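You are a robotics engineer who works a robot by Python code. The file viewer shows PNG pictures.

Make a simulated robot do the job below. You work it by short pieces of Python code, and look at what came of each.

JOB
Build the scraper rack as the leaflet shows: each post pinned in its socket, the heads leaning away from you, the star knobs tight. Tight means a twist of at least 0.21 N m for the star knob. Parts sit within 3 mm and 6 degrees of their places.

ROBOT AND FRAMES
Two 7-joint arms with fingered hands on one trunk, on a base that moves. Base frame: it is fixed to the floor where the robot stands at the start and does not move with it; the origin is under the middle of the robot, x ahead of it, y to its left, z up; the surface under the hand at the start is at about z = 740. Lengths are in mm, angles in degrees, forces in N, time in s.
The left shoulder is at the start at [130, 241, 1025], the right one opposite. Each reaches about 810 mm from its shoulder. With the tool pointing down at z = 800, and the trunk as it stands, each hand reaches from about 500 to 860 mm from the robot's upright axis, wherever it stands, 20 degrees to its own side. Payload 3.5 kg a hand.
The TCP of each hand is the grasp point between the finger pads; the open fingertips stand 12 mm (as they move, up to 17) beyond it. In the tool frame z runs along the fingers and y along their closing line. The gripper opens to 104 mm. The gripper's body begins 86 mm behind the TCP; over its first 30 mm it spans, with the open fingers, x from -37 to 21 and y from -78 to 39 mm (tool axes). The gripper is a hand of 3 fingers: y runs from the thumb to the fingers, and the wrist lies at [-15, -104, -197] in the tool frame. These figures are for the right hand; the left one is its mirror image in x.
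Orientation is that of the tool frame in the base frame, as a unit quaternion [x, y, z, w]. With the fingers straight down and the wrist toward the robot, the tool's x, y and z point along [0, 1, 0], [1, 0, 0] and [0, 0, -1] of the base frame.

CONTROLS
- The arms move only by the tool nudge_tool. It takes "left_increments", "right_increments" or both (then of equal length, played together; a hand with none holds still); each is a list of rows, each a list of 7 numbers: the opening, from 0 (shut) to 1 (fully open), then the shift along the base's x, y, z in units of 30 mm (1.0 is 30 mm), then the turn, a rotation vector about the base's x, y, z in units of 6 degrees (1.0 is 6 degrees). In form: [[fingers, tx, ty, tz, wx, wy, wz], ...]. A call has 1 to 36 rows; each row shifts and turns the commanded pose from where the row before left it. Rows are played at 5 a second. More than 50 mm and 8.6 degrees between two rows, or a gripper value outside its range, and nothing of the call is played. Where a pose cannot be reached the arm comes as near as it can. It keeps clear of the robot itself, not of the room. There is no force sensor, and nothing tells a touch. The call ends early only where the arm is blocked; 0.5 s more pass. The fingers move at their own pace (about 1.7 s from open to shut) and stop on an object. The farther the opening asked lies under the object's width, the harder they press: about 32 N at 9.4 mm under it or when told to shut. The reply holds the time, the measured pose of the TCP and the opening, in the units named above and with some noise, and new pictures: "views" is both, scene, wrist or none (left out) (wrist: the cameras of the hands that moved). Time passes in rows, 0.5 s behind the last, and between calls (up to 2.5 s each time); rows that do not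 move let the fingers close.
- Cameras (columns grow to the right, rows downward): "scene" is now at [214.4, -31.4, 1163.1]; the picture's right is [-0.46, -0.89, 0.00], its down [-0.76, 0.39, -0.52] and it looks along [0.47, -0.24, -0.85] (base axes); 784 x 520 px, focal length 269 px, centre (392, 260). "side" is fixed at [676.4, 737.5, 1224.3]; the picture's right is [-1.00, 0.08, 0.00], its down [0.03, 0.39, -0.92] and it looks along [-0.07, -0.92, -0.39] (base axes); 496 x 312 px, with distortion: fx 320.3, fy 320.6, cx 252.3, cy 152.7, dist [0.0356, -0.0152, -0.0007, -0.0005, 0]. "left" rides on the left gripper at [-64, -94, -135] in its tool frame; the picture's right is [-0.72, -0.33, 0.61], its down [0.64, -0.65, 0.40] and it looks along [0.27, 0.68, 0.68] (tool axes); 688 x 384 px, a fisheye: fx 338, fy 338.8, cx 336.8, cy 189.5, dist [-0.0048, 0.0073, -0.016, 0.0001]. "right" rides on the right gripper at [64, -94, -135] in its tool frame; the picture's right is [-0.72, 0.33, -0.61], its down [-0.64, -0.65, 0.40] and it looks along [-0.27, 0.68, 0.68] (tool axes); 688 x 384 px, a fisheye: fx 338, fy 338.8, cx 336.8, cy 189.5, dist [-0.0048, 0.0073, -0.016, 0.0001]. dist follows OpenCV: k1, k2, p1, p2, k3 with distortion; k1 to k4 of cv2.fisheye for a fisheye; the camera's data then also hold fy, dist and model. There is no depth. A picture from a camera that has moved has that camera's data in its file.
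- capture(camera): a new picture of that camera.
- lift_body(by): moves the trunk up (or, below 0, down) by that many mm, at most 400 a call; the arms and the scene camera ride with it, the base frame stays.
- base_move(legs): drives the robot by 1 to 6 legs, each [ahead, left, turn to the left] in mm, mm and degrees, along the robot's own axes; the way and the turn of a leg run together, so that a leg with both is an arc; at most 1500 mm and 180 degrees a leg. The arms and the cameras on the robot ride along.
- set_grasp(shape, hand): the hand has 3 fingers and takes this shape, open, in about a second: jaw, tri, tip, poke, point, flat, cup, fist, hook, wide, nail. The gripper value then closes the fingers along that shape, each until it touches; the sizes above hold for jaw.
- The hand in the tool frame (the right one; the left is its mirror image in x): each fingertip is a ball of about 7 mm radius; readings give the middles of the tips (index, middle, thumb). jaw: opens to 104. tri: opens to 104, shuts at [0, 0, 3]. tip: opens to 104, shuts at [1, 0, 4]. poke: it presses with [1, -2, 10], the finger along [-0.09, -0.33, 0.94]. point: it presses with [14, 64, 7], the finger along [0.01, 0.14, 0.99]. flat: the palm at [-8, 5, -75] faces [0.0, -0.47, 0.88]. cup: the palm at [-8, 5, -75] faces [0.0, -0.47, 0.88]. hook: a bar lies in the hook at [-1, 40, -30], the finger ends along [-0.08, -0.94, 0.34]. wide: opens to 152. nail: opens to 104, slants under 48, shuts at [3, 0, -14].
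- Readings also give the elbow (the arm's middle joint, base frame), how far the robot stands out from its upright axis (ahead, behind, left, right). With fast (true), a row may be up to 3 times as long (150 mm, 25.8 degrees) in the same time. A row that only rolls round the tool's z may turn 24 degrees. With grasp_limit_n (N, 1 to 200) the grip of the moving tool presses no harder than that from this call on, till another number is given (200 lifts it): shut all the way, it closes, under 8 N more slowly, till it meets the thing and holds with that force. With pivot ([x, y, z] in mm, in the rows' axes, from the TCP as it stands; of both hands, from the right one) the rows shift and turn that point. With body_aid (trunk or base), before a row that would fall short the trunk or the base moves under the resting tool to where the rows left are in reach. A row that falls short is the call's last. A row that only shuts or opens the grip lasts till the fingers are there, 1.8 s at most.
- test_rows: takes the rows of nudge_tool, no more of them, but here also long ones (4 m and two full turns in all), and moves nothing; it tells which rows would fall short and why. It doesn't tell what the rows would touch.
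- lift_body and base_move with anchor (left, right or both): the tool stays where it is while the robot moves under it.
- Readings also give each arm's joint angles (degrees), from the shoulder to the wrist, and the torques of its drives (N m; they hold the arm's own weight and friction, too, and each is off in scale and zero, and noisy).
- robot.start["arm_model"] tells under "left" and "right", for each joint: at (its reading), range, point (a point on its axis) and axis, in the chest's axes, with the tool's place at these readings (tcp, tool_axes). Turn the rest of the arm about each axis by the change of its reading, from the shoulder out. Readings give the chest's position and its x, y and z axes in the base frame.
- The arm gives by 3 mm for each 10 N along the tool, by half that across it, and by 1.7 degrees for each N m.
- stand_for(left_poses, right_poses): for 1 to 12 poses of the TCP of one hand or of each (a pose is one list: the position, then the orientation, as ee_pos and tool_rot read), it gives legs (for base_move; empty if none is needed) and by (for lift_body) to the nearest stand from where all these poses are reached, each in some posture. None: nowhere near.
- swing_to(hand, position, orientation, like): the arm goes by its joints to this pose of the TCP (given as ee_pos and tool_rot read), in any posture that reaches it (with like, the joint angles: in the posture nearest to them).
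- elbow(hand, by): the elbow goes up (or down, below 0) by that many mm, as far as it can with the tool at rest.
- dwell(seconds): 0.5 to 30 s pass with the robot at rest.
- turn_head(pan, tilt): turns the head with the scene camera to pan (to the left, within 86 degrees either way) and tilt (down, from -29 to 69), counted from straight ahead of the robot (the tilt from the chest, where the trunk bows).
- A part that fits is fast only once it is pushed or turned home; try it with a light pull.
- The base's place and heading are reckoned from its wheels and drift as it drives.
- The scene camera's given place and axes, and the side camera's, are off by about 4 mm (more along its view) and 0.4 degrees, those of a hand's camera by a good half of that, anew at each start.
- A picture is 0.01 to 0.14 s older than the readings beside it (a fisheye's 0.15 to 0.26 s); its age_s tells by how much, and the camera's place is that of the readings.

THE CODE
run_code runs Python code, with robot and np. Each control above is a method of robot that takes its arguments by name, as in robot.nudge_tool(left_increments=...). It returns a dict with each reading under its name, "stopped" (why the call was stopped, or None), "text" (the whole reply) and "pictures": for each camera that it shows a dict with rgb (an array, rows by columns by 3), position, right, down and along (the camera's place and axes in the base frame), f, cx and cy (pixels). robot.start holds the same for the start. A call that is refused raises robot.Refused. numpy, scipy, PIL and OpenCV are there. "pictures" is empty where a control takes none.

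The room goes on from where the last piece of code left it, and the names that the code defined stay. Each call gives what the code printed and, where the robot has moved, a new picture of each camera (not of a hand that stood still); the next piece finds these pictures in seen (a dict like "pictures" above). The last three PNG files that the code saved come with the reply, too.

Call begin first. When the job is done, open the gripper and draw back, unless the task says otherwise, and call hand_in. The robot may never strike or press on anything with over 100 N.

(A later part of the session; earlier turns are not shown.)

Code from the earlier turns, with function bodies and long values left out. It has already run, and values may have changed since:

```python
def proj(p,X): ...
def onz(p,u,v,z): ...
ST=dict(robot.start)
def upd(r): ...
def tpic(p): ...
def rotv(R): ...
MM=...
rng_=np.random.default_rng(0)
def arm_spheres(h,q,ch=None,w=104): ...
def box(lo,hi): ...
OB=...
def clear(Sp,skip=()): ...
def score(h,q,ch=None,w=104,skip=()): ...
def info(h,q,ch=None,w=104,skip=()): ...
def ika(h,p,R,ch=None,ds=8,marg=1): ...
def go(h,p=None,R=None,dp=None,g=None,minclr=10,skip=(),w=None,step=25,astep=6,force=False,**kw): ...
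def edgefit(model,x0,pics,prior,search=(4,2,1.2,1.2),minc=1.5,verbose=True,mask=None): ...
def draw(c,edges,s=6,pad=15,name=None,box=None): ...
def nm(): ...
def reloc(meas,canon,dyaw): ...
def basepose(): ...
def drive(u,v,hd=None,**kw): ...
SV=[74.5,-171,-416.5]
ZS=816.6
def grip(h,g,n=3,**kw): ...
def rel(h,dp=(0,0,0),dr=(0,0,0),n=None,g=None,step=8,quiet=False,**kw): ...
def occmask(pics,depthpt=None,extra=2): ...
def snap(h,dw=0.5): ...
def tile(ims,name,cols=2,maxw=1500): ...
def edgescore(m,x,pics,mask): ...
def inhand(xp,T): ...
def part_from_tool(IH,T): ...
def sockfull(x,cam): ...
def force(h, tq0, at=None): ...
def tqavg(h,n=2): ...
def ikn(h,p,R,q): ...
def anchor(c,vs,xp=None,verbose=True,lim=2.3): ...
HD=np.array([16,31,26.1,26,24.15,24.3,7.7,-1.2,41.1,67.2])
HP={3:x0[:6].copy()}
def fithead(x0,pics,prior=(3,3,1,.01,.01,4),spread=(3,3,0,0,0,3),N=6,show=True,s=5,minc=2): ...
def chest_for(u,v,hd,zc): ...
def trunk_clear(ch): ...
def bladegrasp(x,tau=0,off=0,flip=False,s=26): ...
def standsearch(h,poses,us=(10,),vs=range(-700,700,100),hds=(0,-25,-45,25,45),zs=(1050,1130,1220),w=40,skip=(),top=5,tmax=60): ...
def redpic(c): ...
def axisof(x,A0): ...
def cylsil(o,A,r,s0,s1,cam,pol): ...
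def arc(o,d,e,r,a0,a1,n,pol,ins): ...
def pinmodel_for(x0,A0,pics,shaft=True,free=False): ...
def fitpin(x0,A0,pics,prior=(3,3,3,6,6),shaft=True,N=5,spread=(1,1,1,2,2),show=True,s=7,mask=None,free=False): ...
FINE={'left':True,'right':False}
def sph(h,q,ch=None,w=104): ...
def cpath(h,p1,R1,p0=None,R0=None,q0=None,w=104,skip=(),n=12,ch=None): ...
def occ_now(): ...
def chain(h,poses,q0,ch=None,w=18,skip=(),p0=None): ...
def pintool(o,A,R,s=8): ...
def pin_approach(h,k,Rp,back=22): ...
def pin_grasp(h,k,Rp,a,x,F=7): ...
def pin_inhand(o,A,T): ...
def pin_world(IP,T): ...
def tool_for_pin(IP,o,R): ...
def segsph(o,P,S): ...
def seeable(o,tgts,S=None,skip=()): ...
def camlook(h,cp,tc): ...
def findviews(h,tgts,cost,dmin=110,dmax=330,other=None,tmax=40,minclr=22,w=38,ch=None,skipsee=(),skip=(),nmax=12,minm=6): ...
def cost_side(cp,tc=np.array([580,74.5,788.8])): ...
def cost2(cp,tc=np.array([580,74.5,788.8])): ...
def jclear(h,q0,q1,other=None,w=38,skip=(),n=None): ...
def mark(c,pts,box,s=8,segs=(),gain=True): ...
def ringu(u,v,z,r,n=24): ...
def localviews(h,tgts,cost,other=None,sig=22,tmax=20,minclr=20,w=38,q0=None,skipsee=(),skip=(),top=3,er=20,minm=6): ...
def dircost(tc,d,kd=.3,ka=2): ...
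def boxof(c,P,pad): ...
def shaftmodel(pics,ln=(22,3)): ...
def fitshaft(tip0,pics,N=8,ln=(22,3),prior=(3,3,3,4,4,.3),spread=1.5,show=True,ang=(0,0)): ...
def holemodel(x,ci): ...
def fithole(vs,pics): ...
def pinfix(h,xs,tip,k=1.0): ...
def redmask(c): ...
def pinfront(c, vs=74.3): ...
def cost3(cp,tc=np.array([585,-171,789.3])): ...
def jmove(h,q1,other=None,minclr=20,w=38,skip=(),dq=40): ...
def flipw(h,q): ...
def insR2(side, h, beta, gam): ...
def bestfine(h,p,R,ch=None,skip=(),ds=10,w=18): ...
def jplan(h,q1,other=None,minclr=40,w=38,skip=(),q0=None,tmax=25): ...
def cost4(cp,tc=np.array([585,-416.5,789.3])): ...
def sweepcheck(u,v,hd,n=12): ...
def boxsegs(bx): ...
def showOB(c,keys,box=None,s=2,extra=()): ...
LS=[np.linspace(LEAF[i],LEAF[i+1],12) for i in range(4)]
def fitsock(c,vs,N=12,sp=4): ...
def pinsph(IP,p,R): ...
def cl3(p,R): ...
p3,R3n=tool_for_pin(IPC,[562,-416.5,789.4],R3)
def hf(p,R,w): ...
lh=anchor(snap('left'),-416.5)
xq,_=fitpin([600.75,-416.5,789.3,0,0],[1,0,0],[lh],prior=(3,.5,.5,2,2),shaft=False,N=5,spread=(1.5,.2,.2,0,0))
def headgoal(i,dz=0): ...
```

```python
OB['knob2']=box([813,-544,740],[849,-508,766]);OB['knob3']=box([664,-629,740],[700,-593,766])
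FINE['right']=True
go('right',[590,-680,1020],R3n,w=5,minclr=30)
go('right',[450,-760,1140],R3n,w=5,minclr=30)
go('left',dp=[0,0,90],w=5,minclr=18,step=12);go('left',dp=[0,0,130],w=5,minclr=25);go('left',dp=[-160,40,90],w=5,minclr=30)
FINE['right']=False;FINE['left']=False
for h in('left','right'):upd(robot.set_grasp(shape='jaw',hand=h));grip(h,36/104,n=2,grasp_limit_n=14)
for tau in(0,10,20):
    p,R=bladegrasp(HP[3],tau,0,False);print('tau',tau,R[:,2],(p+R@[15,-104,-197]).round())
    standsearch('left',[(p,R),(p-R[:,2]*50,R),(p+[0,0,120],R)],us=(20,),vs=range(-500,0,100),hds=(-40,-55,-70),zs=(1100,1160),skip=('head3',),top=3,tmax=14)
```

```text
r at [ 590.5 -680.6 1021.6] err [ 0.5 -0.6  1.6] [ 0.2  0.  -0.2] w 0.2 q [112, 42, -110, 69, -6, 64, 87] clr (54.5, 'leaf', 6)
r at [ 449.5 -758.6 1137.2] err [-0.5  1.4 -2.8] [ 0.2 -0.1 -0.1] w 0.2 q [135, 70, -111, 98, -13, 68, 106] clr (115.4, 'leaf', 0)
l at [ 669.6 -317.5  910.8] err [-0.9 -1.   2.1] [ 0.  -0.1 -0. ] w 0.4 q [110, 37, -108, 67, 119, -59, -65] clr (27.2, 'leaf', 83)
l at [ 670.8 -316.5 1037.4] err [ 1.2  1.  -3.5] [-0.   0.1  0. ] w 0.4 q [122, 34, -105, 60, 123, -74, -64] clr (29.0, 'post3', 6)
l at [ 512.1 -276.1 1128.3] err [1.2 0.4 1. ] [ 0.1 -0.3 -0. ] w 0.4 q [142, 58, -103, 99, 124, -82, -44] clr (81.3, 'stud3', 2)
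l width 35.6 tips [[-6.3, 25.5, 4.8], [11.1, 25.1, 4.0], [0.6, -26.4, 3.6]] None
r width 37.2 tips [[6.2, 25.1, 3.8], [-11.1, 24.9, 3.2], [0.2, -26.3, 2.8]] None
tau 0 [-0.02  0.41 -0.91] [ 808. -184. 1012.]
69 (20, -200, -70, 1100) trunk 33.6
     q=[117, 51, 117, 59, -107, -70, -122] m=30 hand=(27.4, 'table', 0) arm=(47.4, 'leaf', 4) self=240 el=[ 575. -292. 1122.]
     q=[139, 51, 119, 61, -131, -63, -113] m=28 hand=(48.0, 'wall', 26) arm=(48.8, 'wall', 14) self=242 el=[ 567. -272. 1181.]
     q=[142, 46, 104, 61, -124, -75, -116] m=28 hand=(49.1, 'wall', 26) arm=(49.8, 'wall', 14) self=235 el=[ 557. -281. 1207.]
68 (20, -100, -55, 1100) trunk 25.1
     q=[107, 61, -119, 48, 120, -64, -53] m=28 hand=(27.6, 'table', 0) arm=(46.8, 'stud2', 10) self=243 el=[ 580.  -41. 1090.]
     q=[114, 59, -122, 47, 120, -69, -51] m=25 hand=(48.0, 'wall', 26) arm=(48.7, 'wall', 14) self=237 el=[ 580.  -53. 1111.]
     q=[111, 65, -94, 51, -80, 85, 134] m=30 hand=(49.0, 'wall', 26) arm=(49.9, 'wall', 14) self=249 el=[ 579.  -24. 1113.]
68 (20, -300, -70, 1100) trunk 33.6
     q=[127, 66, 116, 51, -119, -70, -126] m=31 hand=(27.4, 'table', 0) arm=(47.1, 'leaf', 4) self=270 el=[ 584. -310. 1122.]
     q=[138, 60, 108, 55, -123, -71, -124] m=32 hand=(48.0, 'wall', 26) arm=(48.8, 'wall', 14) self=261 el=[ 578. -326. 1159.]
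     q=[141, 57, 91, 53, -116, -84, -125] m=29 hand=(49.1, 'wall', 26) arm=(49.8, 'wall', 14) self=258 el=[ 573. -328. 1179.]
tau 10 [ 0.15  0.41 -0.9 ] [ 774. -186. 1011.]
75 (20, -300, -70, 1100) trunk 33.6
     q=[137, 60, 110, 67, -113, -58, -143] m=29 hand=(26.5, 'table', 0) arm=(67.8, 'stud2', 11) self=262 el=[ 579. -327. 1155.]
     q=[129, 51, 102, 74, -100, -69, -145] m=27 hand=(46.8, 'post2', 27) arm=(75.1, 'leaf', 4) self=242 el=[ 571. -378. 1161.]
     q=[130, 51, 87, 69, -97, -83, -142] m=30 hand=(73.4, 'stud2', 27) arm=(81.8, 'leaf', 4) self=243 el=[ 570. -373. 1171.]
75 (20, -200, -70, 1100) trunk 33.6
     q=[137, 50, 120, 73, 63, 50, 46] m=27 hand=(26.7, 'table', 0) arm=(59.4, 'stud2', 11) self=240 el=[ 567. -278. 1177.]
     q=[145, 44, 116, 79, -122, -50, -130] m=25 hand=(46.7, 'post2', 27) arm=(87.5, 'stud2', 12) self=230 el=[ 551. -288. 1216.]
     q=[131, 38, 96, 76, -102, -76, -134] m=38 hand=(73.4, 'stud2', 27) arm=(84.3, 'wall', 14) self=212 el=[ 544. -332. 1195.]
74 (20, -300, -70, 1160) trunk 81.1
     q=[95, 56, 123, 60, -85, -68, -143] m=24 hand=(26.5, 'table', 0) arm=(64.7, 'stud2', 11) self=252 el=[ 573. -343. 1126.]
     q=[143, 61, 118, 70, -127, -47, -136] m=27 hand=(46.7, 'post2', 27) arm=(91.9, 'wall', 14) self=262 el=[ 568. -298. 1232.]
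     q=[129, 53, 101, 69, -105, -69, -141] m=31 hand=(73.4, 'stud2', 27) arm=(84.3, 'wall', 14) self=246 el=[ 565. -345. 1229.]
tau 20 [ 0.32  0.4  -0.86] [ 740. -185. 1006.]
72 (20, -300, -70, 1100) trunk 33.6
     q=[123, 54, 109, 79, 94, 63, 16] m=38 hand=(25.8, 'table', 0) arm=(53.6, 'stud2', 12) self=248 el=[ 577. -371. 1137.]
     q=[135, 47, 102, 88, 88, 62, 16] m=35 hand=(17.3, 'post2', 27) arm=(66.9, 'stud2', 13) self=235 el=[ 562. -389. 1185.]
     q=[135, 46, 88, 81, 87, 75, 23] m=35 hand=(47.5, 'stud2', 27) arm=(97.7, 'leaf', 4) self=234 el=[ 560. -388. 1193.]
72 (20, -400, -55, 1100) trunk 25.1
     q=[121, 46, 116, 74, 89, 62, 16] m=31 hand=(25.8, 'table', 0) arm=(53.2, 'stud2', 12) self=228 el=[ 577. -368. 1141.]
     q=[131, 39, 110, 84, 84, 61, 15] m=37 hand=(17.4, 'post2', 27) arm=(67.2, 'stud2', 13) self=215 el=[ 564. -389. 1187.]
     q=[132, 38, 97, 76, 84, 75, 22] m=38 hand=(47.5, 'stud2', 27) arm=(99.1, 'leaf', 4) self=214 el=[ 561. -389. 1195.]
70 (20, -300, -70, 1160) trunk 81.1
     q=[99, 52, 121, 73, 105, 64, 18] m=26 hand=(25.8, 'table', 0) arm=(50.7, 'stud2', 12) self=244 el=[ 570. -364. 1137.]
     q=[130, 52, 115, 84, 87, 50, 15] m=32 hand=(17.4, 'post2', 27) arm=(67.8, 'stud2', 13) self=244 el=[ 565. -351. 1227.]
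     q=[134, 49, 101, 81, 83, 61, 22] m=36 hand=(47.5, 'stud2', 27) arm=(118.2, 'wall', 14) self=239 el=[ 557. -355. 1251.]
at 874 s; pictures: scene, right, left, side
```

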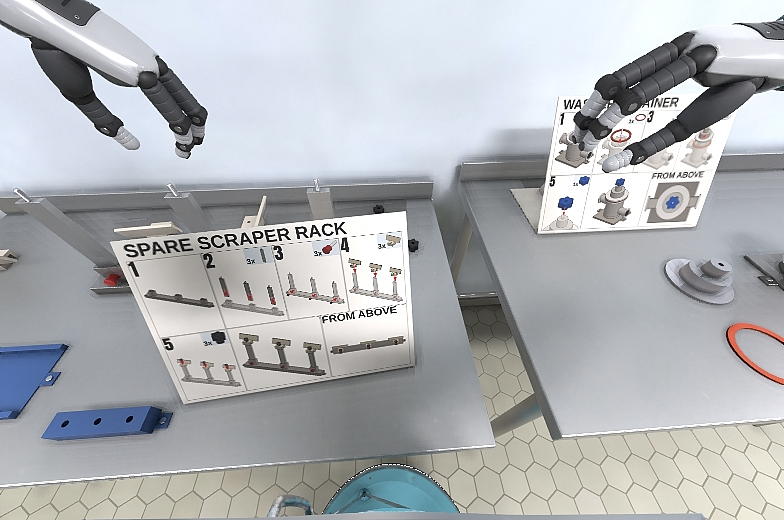

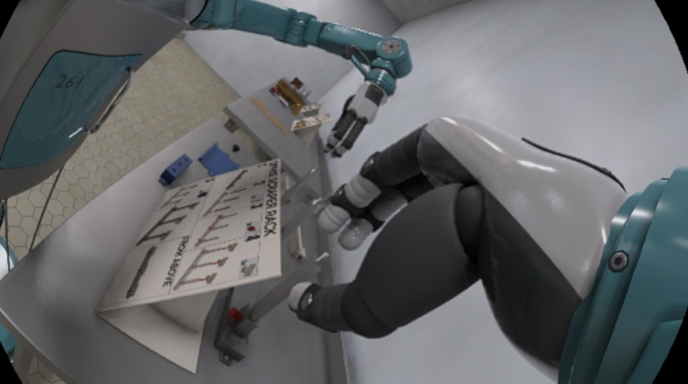

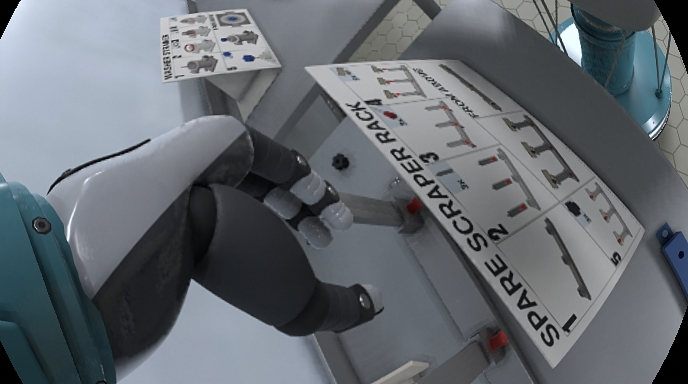

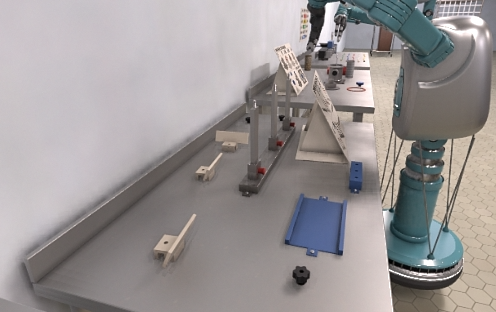

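```python
def bestN(h,p,R,ch=None,w=40,skip=(),ds=12,near=None,q6s=None):
    S=[q for q in ika(h,p,R,ch,ds) if q[1]<98 and q[2]<20 and (q6s is None or q[5]*q6s>0)]
    if not S:return None,-99
    sc=lambda q:min(score(h,q,ch,w,skip),3*clear(arm_spheres(h,q,ch,w)[29:],skip)[0])-(0 if near is None else .03*np.abs(q-near).sum())
    q=max(S,key=sc);return q,sc(q)
def stands(h,poses,vs,hds,zs=(1130,),u=20,skip=(),top=4,w=40):
    out=[]
    for v in vs:
      for hd in hds:
        for z in zs:
            ch=chest_for(u,v,hd,z);s=ch[0]+ch[1]@MM[h]['p'][1]
            if not all(250<np.linalg.norm(p+R@[15 if h=='left' else -15,-104,-197]-s)<585 for p,R in poses):continue
            tc=trunk_clear(ch)
            if tc<20:continue
            r=[]
            for p,R in poses:
                r.append(bestN(h,p,R,ch,w,skip))
                if r[-1][0] is None:break
            else:out.append((min(t[1] for t in r),(u,v,hd,z),[t[0] for t in r],ch,tc))
    out.sort(key=lambda t:-t[0])
    for sc,st,qs,ch,tc in out[:top]:
        print(round(sc),st,'trunk',tc)
        for q in qs:print('    ',info(h,q,ch,w,skip))
    return out
for tau in(0,10):
    p,R=bladegrasp(HP[3],tau,0,False);p2,R2=bladegrasp(headgoal(2),tau,0,False);print('tau',tau)
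    stands('left',[(p,R),(p+[0,0,100],R),(p2,R2),(p2+[0,0,45],R2)],range(-300,51,50),(-40,-50,-60,-70),(1130,),skip=('head3',),top=3)
```

```text
tau 0
67 (20, 0, -70, 1130) trunk 53.4
     q=[96, 66, -117, 36, 127, -62, -56] m=30 hand=(27.6, 'table', 0) arm=(43.9, 'stud2', 10) self=253 el=[ 577.  -51. 1097.]
     q=[75, 69, -44, 45, 78, -89, -47] m=26 hand=(49.0, 'wall', 26) arm=(49.8, 'wall', 14) self=261 el=[ 578.  -26. 1087.]
     q=[127, 45, -117, 52, -83, 90, -107] m=25 hand=(7.2, 'stud3', 14) arm=(124.4, 'leaf', 4) self=203 el=[ 536. -143. 1210.]
     q=[130, 42, -115, 46, -83, 95, -111] m=20 hand=(50.6, 'stud3', 14) arm=(134.5, 'leaf', 4) self=195 el=[ 525. -152. 1226.]
66 (20, -100, -60, 1130) trunk 49.3
     q=[95, 67, -108, 45, 117, -63, -56] m=39 hand=(27.6, 'table', 0) arm=(44.4, 'stud2', 10) self=254 el=[ 577.  -51. 1098.]
     q=[76, 69, -48, 52, 82, -89, -48] m=26 hand=(49.0, 'wall', 26) arm=(49.8, 'wall', 14) self=260 el=[ 575.  -32. 1086.]
     q=[134, 46, -124, 69, 101, -86, 77] m=23 hand=(7.1, 'stud3', 14) arm=(130.9, 'leaf', 3) self=207 el=[ 549. -136. 1233.]
     q=[137, 44, -122, 65, -78, 92, -106] m=23 hand=(50.6, 'stud3', 14) arm=(137.9, 'leaf', 3) self=203 el=[ 542. -141. 1247.]
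65 (20, -50, -60, 1130) trunk 49.3
     q=[94, 57, -109, 35, 120, -64, -56] m=33 hand=(27.6, 'table', 0) arm=(40.6, 'stud2', 10) self=233 el=[ 574.  -52. 1090.]
     q=[87, 62, -62, 44, 84, -86, -47] m=29 hand=(49.0, 'wall', 26) arm=(49.8, 'wall', 14) self=244 el=[ 577.  -27. 1096.]
     q=[127, 36, -119, 53, 102, -87, 73] m=28 hand=(7.1, 'stud3', 14) arm=(131.5, 'leaf', 4) self=179 el=[ 531. -144. 1221.]
     q=[129, 33, -117, 47, -78, 93, -111] m=22 hand=(50.6, 'stud3', 14) arm=(140.9, 'leaf', 4) self=172 el=[ 521. -152. 1236.]
tau 10
65 (20, -150, -50, 1130) trunk 48.4
     q=[97, 63, -107, 59, 104, -55, -50] m=40 hand=(26.7, 'table', 0) arm=(40.9, 'stud2', 11) self=247 el=[ 564.  -24. 1103.]
     q=[85, 66, -65, 64, 82, -80, -46] m=35 hand=(63.8, 'stud2', 27) arm=(64.5, 'stud1', 6) self=254 el=[ 560.   -6. 1094.]
     q=[128, 29, -122, 58, -76, 91, -114] m=24 hand=(7.2, 'stud3', 14) arm=(134.4, 'leaf', 3) self=163 el=[ 525. -180. 1234.]
     q=[131, 27, -120, 52, -76, 97, -118] m=18 hand=(50.6, 'stud3', 14) arm=(142.1, 'leaf', 3) self=157 el=[ 516. -187. 1248.]
65 (20, -50, -60, 1130) trunk 49.3
     q=[104, 64, -122, 56, 112, -51, -46] m=25 hand=(26.7, 'table', 0) arm=(50.2, 'stud2', 11) self=250 el=[ 579.  -15. 1117.]
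     q=[113, 70, -109, 62, 99, -68, -41] m=38 hand=(63.8, 'stud2', 27) arm=(84.2, 'wall', 14) self=260 el=[ 578.   12. 1140.]
     q=[121, 26, -115, 36, -82, 96, -120] m=19 hand=(7.2, 'stud3', 14) arm=(120.6, 'leaf', 4) self=152 el=[ 507. -191. 1206.]
     q=[125, 19, -125, 23, -72, 99, -128] m=16 hand=(50.6, 'stud3', 14) arm=(135.8, 'leaf', 4) self=135 el=[ 482. -212. 1222.]
65 (20, -100, -60, 1130) trunk 49.3
     q=[107, 73, -123, 63, 109, -51, -48] m=24 hand=(26.7, 'table', 0) arm=(48.7, 'stud2', 11) self=266 el=[ 576.  -20. 1120.]
     q=[82, 78, -67, 68, 87, -76, -43] m=39 hand=(63.8, 'stud2', 27) arm=(62.8, 'stud1', 6) self=273 el=[ 570.    6. 1106.]
     q=[129, 39, -121, 59, -80, 94, -111] m=21 hand=(7.2, 'stud3', 14) arm=(126.3, 'leaf', 3) self=188 el=[ 539. -175. 1226.]
     q=[132, 37, -119, 53, -81, 100, -115] m=15 hand=(50.6, 'stud3', 14) arm=(134.3, 'leaf', 3) self=183 el=[ 529. -182. 1240.]
at 874 s; pictures: none, as the robot has not moved
```

```python
print(sweepcheck(15,-110,-60))
drive(15,-110,-60);print(basepose())
r=upd(robot.turn_head(pan=58,tilt=42));sc=tpic(r['pictures']['scene']);l=snap('left')
tile([showOB(sc,['post1','post2','post3','rack','pinholder','cradle'],(100,60,700,420),2.4,LS)],nm(),cols=1)
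```

```text
{'left': (103.9, 'leaf', 0), 'right': (119.9, 'leaf', 14), 'trunk': 51.6}
l p [ 479.5 -391.6 1128.2] z [0.27, -0.049, -0.962] y [-0.782, -0.594, -0.189] w 35.3 q [142, 58, -103, 99, 124, -82, -44] el [ 551.  -75. 1240.]
r p [  39.3 -598.4 1137.8] z [0.492, 0.231, -0.84] y [0.711, 0.451, 0.54] w 36.8 q [139, 70, -114, 98, -12, 68, 106] el [-335. -524. 1198.]
base [  16. -102.] -60.9 chest [  50. -166. 1129.] t 879.2
(np.float64(16.455676377362604), np.float64(-102.09771630891085), np.float64(-60.940000000000005))
at 881 s; pictures: scene, right, left, side, p0099.png
```

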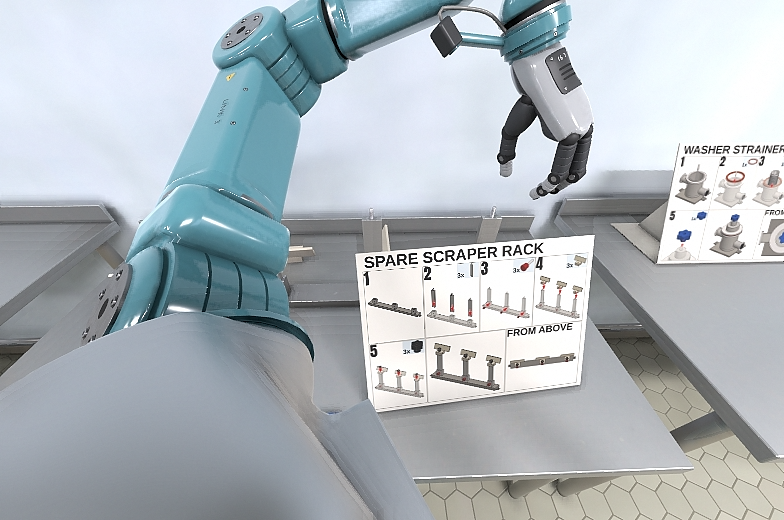

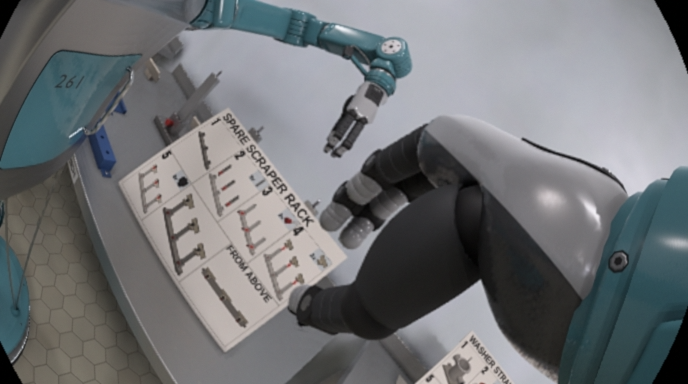

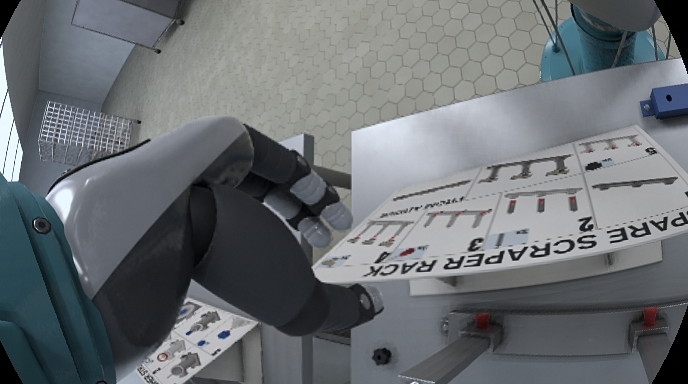

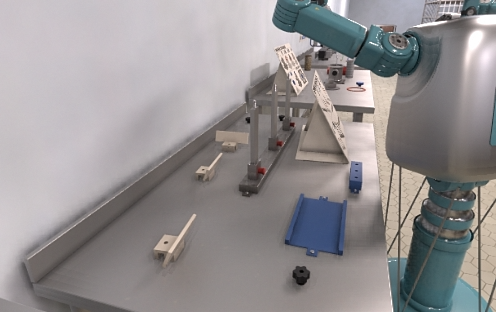

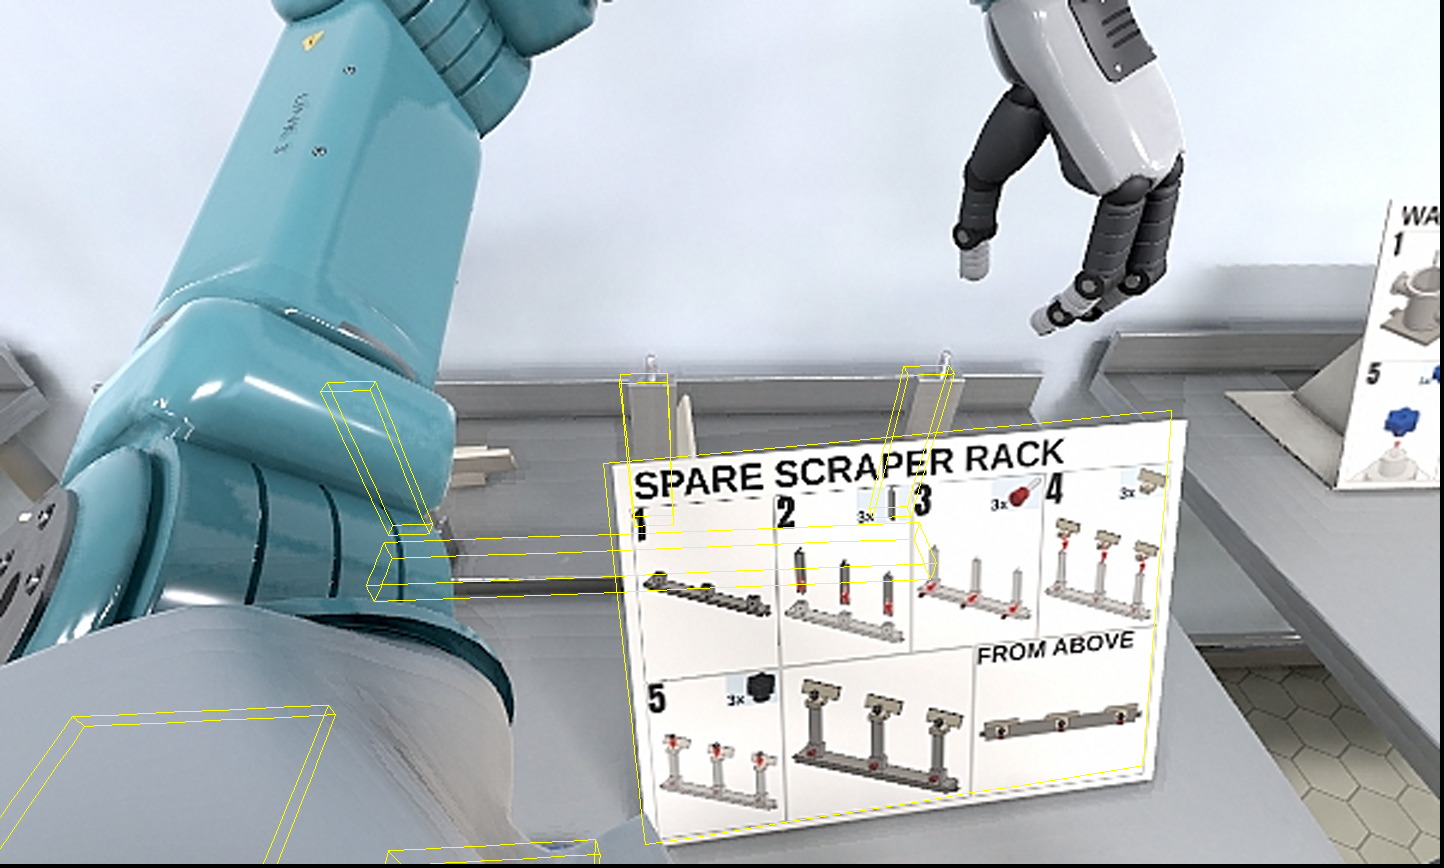

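```python
def pinmid(c,vs,rad=22):
    uv=proj(c,[[590,vs,789.3]])[0];rm=redmask(c);yy,xx=np.mgrid[:rm.shape[0],:rm.shape[1]]
    w_=np.clip(rm-.35,0,None)*(np.hypot(xx-uv[0],yy-uv[1])<rad);w_=(w_>.1)*1.
    return onz(c,(w_*xx).sum()/w_.sum(),(w_*yy).sum()/w_.sum(),789.3)
for vs in(-171,-416.5):print(pinmid(l,vs,30))
def fitsock(c,vs,N=12,sp=4,s0=None):
    m=lambda x,ci:sockfull(x,c['position']);om=occmask([c]);bs=[]
    s0=np.array([615,vs,ZS]) if s0 is None else np.array(s0,float)
    for k in range(N):
        x0=s0+np.r_[rng_.normal(size=2)*sp*(k>0),0]
        try:x=edgefit(m,x0,[c],[6,6,.3],search=(3,2,1.5,1.2),mask=om,verbose=False)
        except Exception:continue
        bs.append((edgescore(m,x,[c],om),x))
    bs.sort(key=lambda t:-t[0]);print([(int(t[0]),(t[1]-[615,vs,ZS]).round(1).tolist()) for t in bs[:5]]);x=bs[0][1]
    return x,draw(c,m(x,0),s=9,pad=14)
def fitsockp(c,vs,rad=30):
    m_=pinmid(c,vs,rad);return fitsock(c,vs,sp=2,s0=[m_[0]+25.3,m_[1],ZS])
s2,i2=fitsockp(l,-171);s3,i3=fitsockp(l,-416.5);tile([i2,i3],nm())
```

```text
[ 591.37 -181.34  789.3 ]
[ 581.87 -427.13  789.3 ]
[(250, [-2.1, -10.7, 0.0]), (250, [-2.1, -10.7, -0.0]), (250, [-2.1, -10.7, -0.0]), (250, [-2.1, -10.7, -0.0]), (250, [-2.1, -10.7, -0.0])]
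[(250, [-8.9, -11.2, 0.1]), (250, [-8.8, -11.2, 0.0]), (250, [-8.9, -11.3, 0.1]), (250, [-9.2, -10.9, 0.0]), (250, [-8.8, -11.2, 0.0])]
at 881 s; pictures: p0100.png
```

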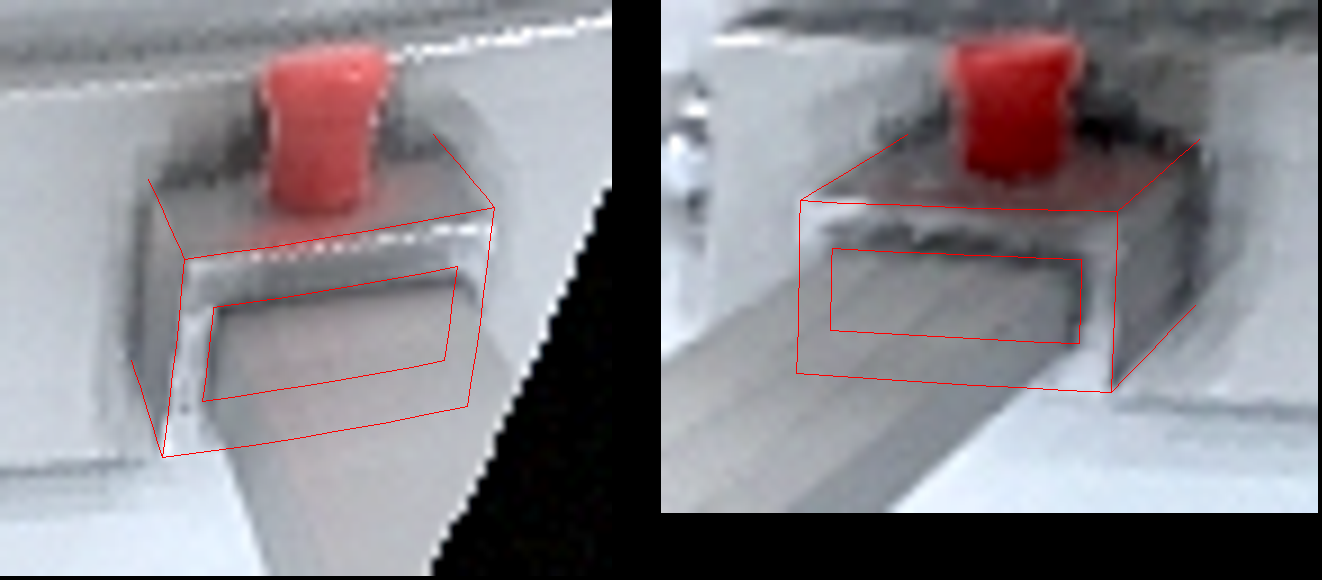

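```python
f,fp=reloc([606.1,-427.7],[615,-416.5],-1.8);print(basepose())
p,R=bladegrasp(HP[3],5,0,False);pg,Rg=p,R
qg,s=bestN('left',pg,Rg,skip=('head3',),q6s=-1,ds=6);print(info('left',qg,w=36,skip=('head3',)))
qu=ikn('left',pg+[0,0,110],Rg,qg);print(info('left',qu,w=36))
qh=ikn('left',pg+[-30,0,250],Rg,qu);print(info('left',qh,w=36))
exr=arm_spheres('right',ST['right_joint angles'],w=36)
print(jclear('left',np.array(ST['left_joint angles']),qh,exr),jclear('left',qh,qu,exr))
chain('left',[(pg-Rg[:,2]*45,Rg),(pg,Rg)],qu,w=36,skip=('head3',))
```

```text
(np.float64(15.419215368450203), np.float64(-109.57955717178893), np.float64(-59.14))
q=[103, 67, -123, 51, 120, -55, -56] m=24 hand=(28.0, 'table', 0) arm=(44.8, 'stud2', 10) self=256 el=[ 570.  -47. 1114.]
q=[123, 72, -125, 57, 110, -70, -49] m=22 hand=(66.1, 'wall', 26) arm=(66.9, 'wall', 14) self=264 el=[ 566.  -22. 1154.]
q=[144, 72, -122, 62, 102, -91, -42] m=24 hand=(96.1, 'wall', 26) arm=(96.9, 'wall', 14) self=264 el=[ 557.   -7. 1194.]
(84.8, 'stud3', 7) (66.1, 'wall', 26)
   [ 791. -217.  830.] {'q': array([ 111.1,   67.3, -125. ,   53.9,  116.3,  -60. ,  -51. ]), 'clr': (59.9, 'stud2', 39), 'm': 22, 'err': 0.1, 'self': 256}
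   [ 794. -199.  789.] {'q': array([ 103.7,   67.2, -124.3,   50.9,  120.8,  -55.1,  -55.9]), 'clr': (28.0, 'table', 0), 'm': 22, 'err': 0.0, 'self': 256}
at 881 s; pictures: none, as the robot has not moved
```

```python
jmove('left',qh,exr,minclr=50)
go('left',pg+[0,0,110],Rg,w=36,minclr=35);h1=snap('left')
go('left',pg+[-10,-55,75],Rg,w=36,minclr=25,step=15);h2=snap('left')
go('left',pg-Rg[:,2]*42,Rg,w=36,minclr=12,step=12);h3=snap('left')
x3=fithead(HP[3],[h1,h2,h3],prior=(4,4,1,.01,.01,4));print(x3-HP[3])
```

```text
jpath (84.8, 'stud3', 7)
l at [ 764.4 -198.1 1038.7] q [137, 72, -113, 61, 99, -93, -42]
l at [ 793.9 -200.4  900.1] err [ 0.1 -1.7  0.7] [ 0.1 -0.5 -0.2] w 35.3 q [119, 72, -118, 58, 106, -71, -49] clr (66.1, 'wall', 26)
l at [ 782.4 -252.9  865.6] err [-1.5  0.8  1.1] [ 0.1 -0.  -0.2] w 35.3 q [116, 64, -125, 55, 114, -64, -46] clr (65.6, 'head3_1', 14)
l at [ 790.4 -216.2  828.2] err [-0.7 -0.1  0.6] [-0.3  0.1  0.3] w 35.3 q [111, 68, -123, 54, 116, -60, -51] clr (23.4, 'head3_1', 0)
[3661, 3658, 3654, 3640, 2847, 1598]
fit [ 790.11 -160.01  768.75   -0.     -0.03  -87.19] sd [0.03 0.02 0.08 0.01 0.01 0.02] n 502 med 0.35
[-1.72  0.41  1.4  -0.   -0.02 -0.23]
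at 889 s; pictures: scene, left, side, p0101.png
```

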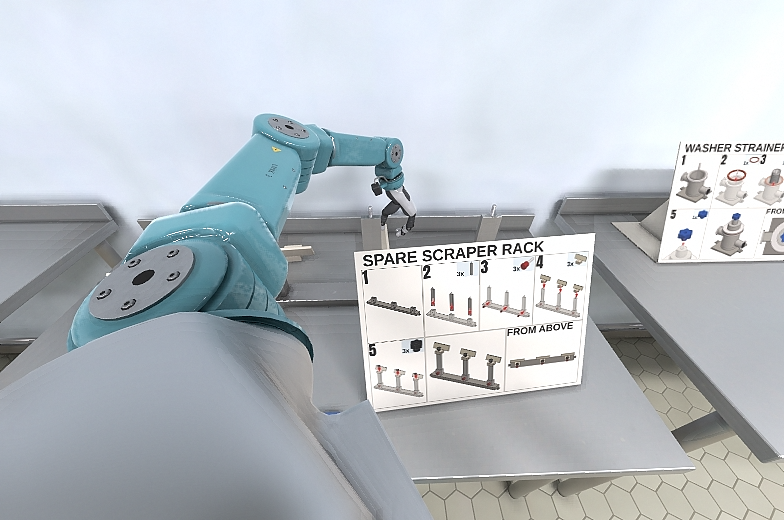

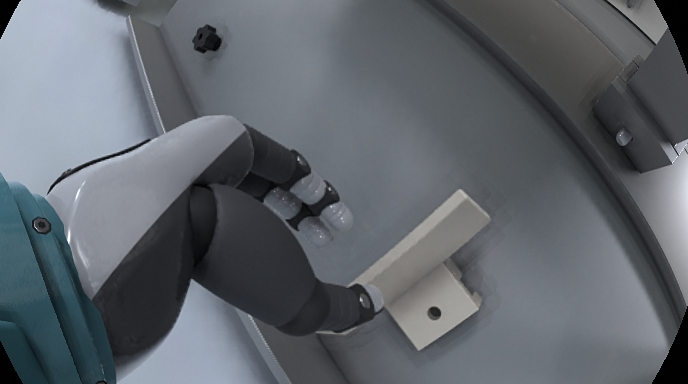

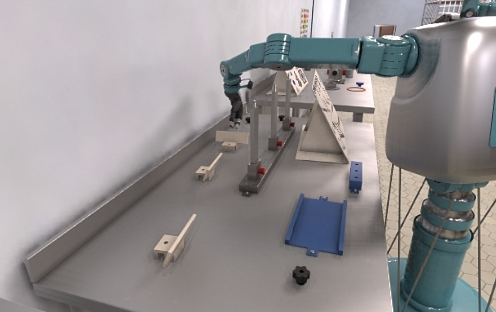

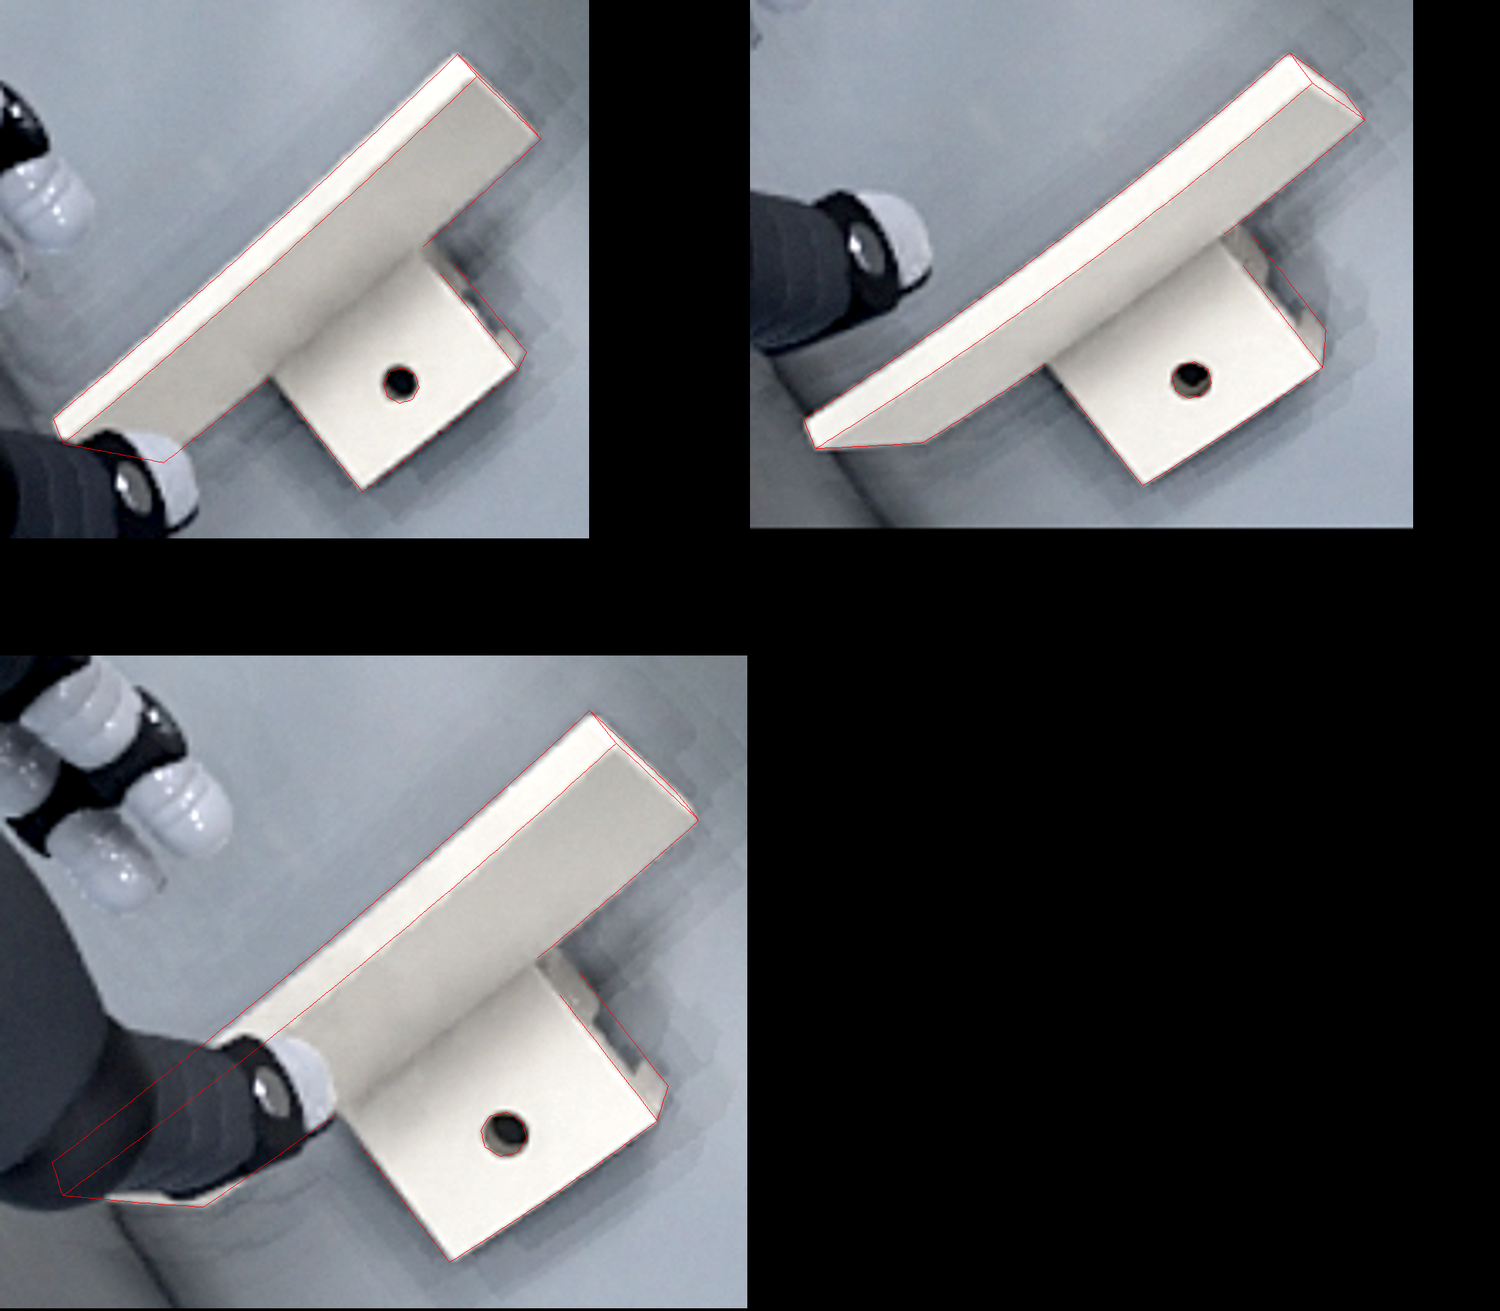

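```python
x3=fithead(x3,[h2,h3],prior=(4,4,1,.01,.01,4),N=1,show=False)
pg,Rg=bladegrasp(x3,5,0,False)
def head_grasp(pg,Rg,c,F=14):
    rel('left',pg-Rg[:,2]*20-c['T'][0],rotv(Rg@c['T'][1].T),step=6)
    rel('left',Rg[:,2]*20,step=5)
    grip('left',22/104,n=2);a=snap('left')
    return a
a=head_grasp(pg,Rg,h3)
xa=fithead(x3,[a],prior=(2,2,.7,.01,.01,2),N=1,show=False);print(xa-x3,'blade centre in tool',(bladegrasp(xa)[0]-a['T'][0])@a['T'][1],a['tips'])
```

```text
[2526]
fit [ 790.81 -159.6   766.29    0.01   -0.03  -86.92] sd [0.03 0.02 0.09 0.01 0.01 0.02] n 398 med 0.2
l at [ 791.8 -205.8  807.1] w 35.3 tq [9.32, -1.26, 4.1, -0.68, 0.23, 0.22, 0.02]
l at [ 792.4 -197.3  789.3] w 35.3 tq [9.07, 0.13, 4.18, -1.41, 0.21, 0.21, 0.02]
l width 20.9 tips [[-5.9, 17.9, 4.1], [11.0, 19.0, 3.9], [-0.1, -18.1, 2.6]] None
[1156]
fit [ 790.51 -159.98  767.55    0.01   -0.03  -87.26] sd [0.03 0.03 0.08 0.01 0.01 0.04] n 178 med 0.33
[-0.29 -0.38  1.25  0.   -0.   -0.34] blade centre in tool [-0.55  1.06 -0.71] [[ -5.9  17.9   4.1]
 [ 10.7  18.2   3.6]
 [  0.7 -19.6   2.8]]
at 893 s; pictures: scene, left, side
```

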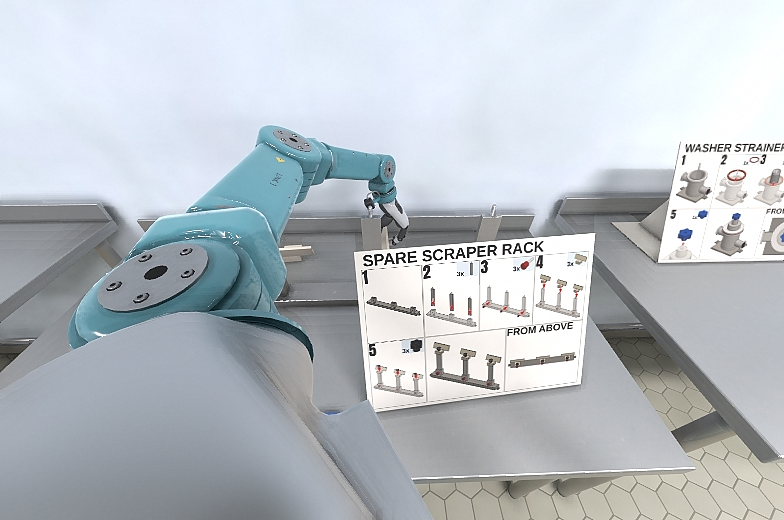

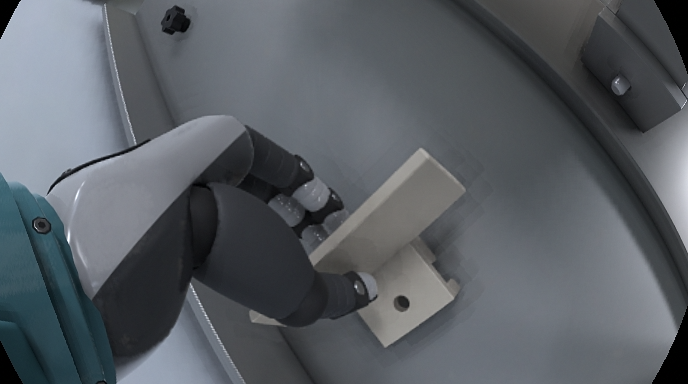

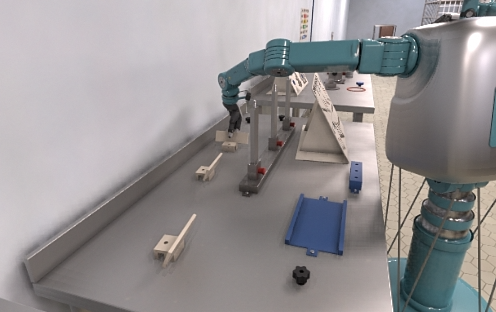

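```python
rel('left',a['T'][1][:,1]*1.3,n=1)
grip('left',0,n=3,grasp_limit_n=14);ag=snap('left',1.0);print(ag['w'],ag['tips'])
xg=fithead(xa,[ag],prior=(2,2,.7,1,1,2),N=1,show=False);IHg=inhand(xg,ag['T'])
t0=tqavg('left')
rel('left',[0,0,14],step=3);al=snap('left',1.0);print(al['w'],al['tips'],force('left',t0))
xl=fithead(part_from_tool(IHg,al['T']),[al],prior=(3,3,3,5,5,5),N=4,spread=(1,1,1,1,1,1),s=7);IHl=inhand(xl,al['T'])
print(IHg[0],IHl[0],rotv(IHl[1]@IHg[1].T))
```

```text
l at [ 792.1 -198.5  788.8] w 22.0 tq [8.91, -0.74, 4.04, -1.55, 0.16, 0.1, 0.06]
l width 5.6 tips [[-6.2, 8.9, 2.7], [11.1, 8.9, 4.1], [0.3, -9.3, 1.9]] None
5.0 [[-4.6  8.4  4.3]
 [11.7  8.9  3.9]
 [ 0.3 -9.3  1.9]]
[938]
fit [ 789.45 -158.69  765.52   -1.13   -3.94  -85.6 ] sd [0.04 0.04 0.12 0.15 0.09 0.04] n 125 med 0.31
l at [ 792.2 -199.2  802.4] w 4.5 tq [10.1, -0.76, 4.06, -1.31, 0.13, 0.01, 0.06]
2.7 [[-4.6  8.4  4.3]
 [11.3  8.6  3.9]
 [ 0.2 -9.4  2.8]] [-0.29 -0.18  0.55]
[1264, 1264, 1264, 1264]
fit [ 790.95 -160.17  780.81    1.25   -1.25  -86.35] sd [0.04 0.03 0.12 0.14 0.07 0.04] n 189 med 0.23
[ -4.45 -26.21  36.79] [ -3.1  -26.16  35.3 ] [3.25 0.15 0.95]
at 899 s; pictures: scene, left, side, p0102.png
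```

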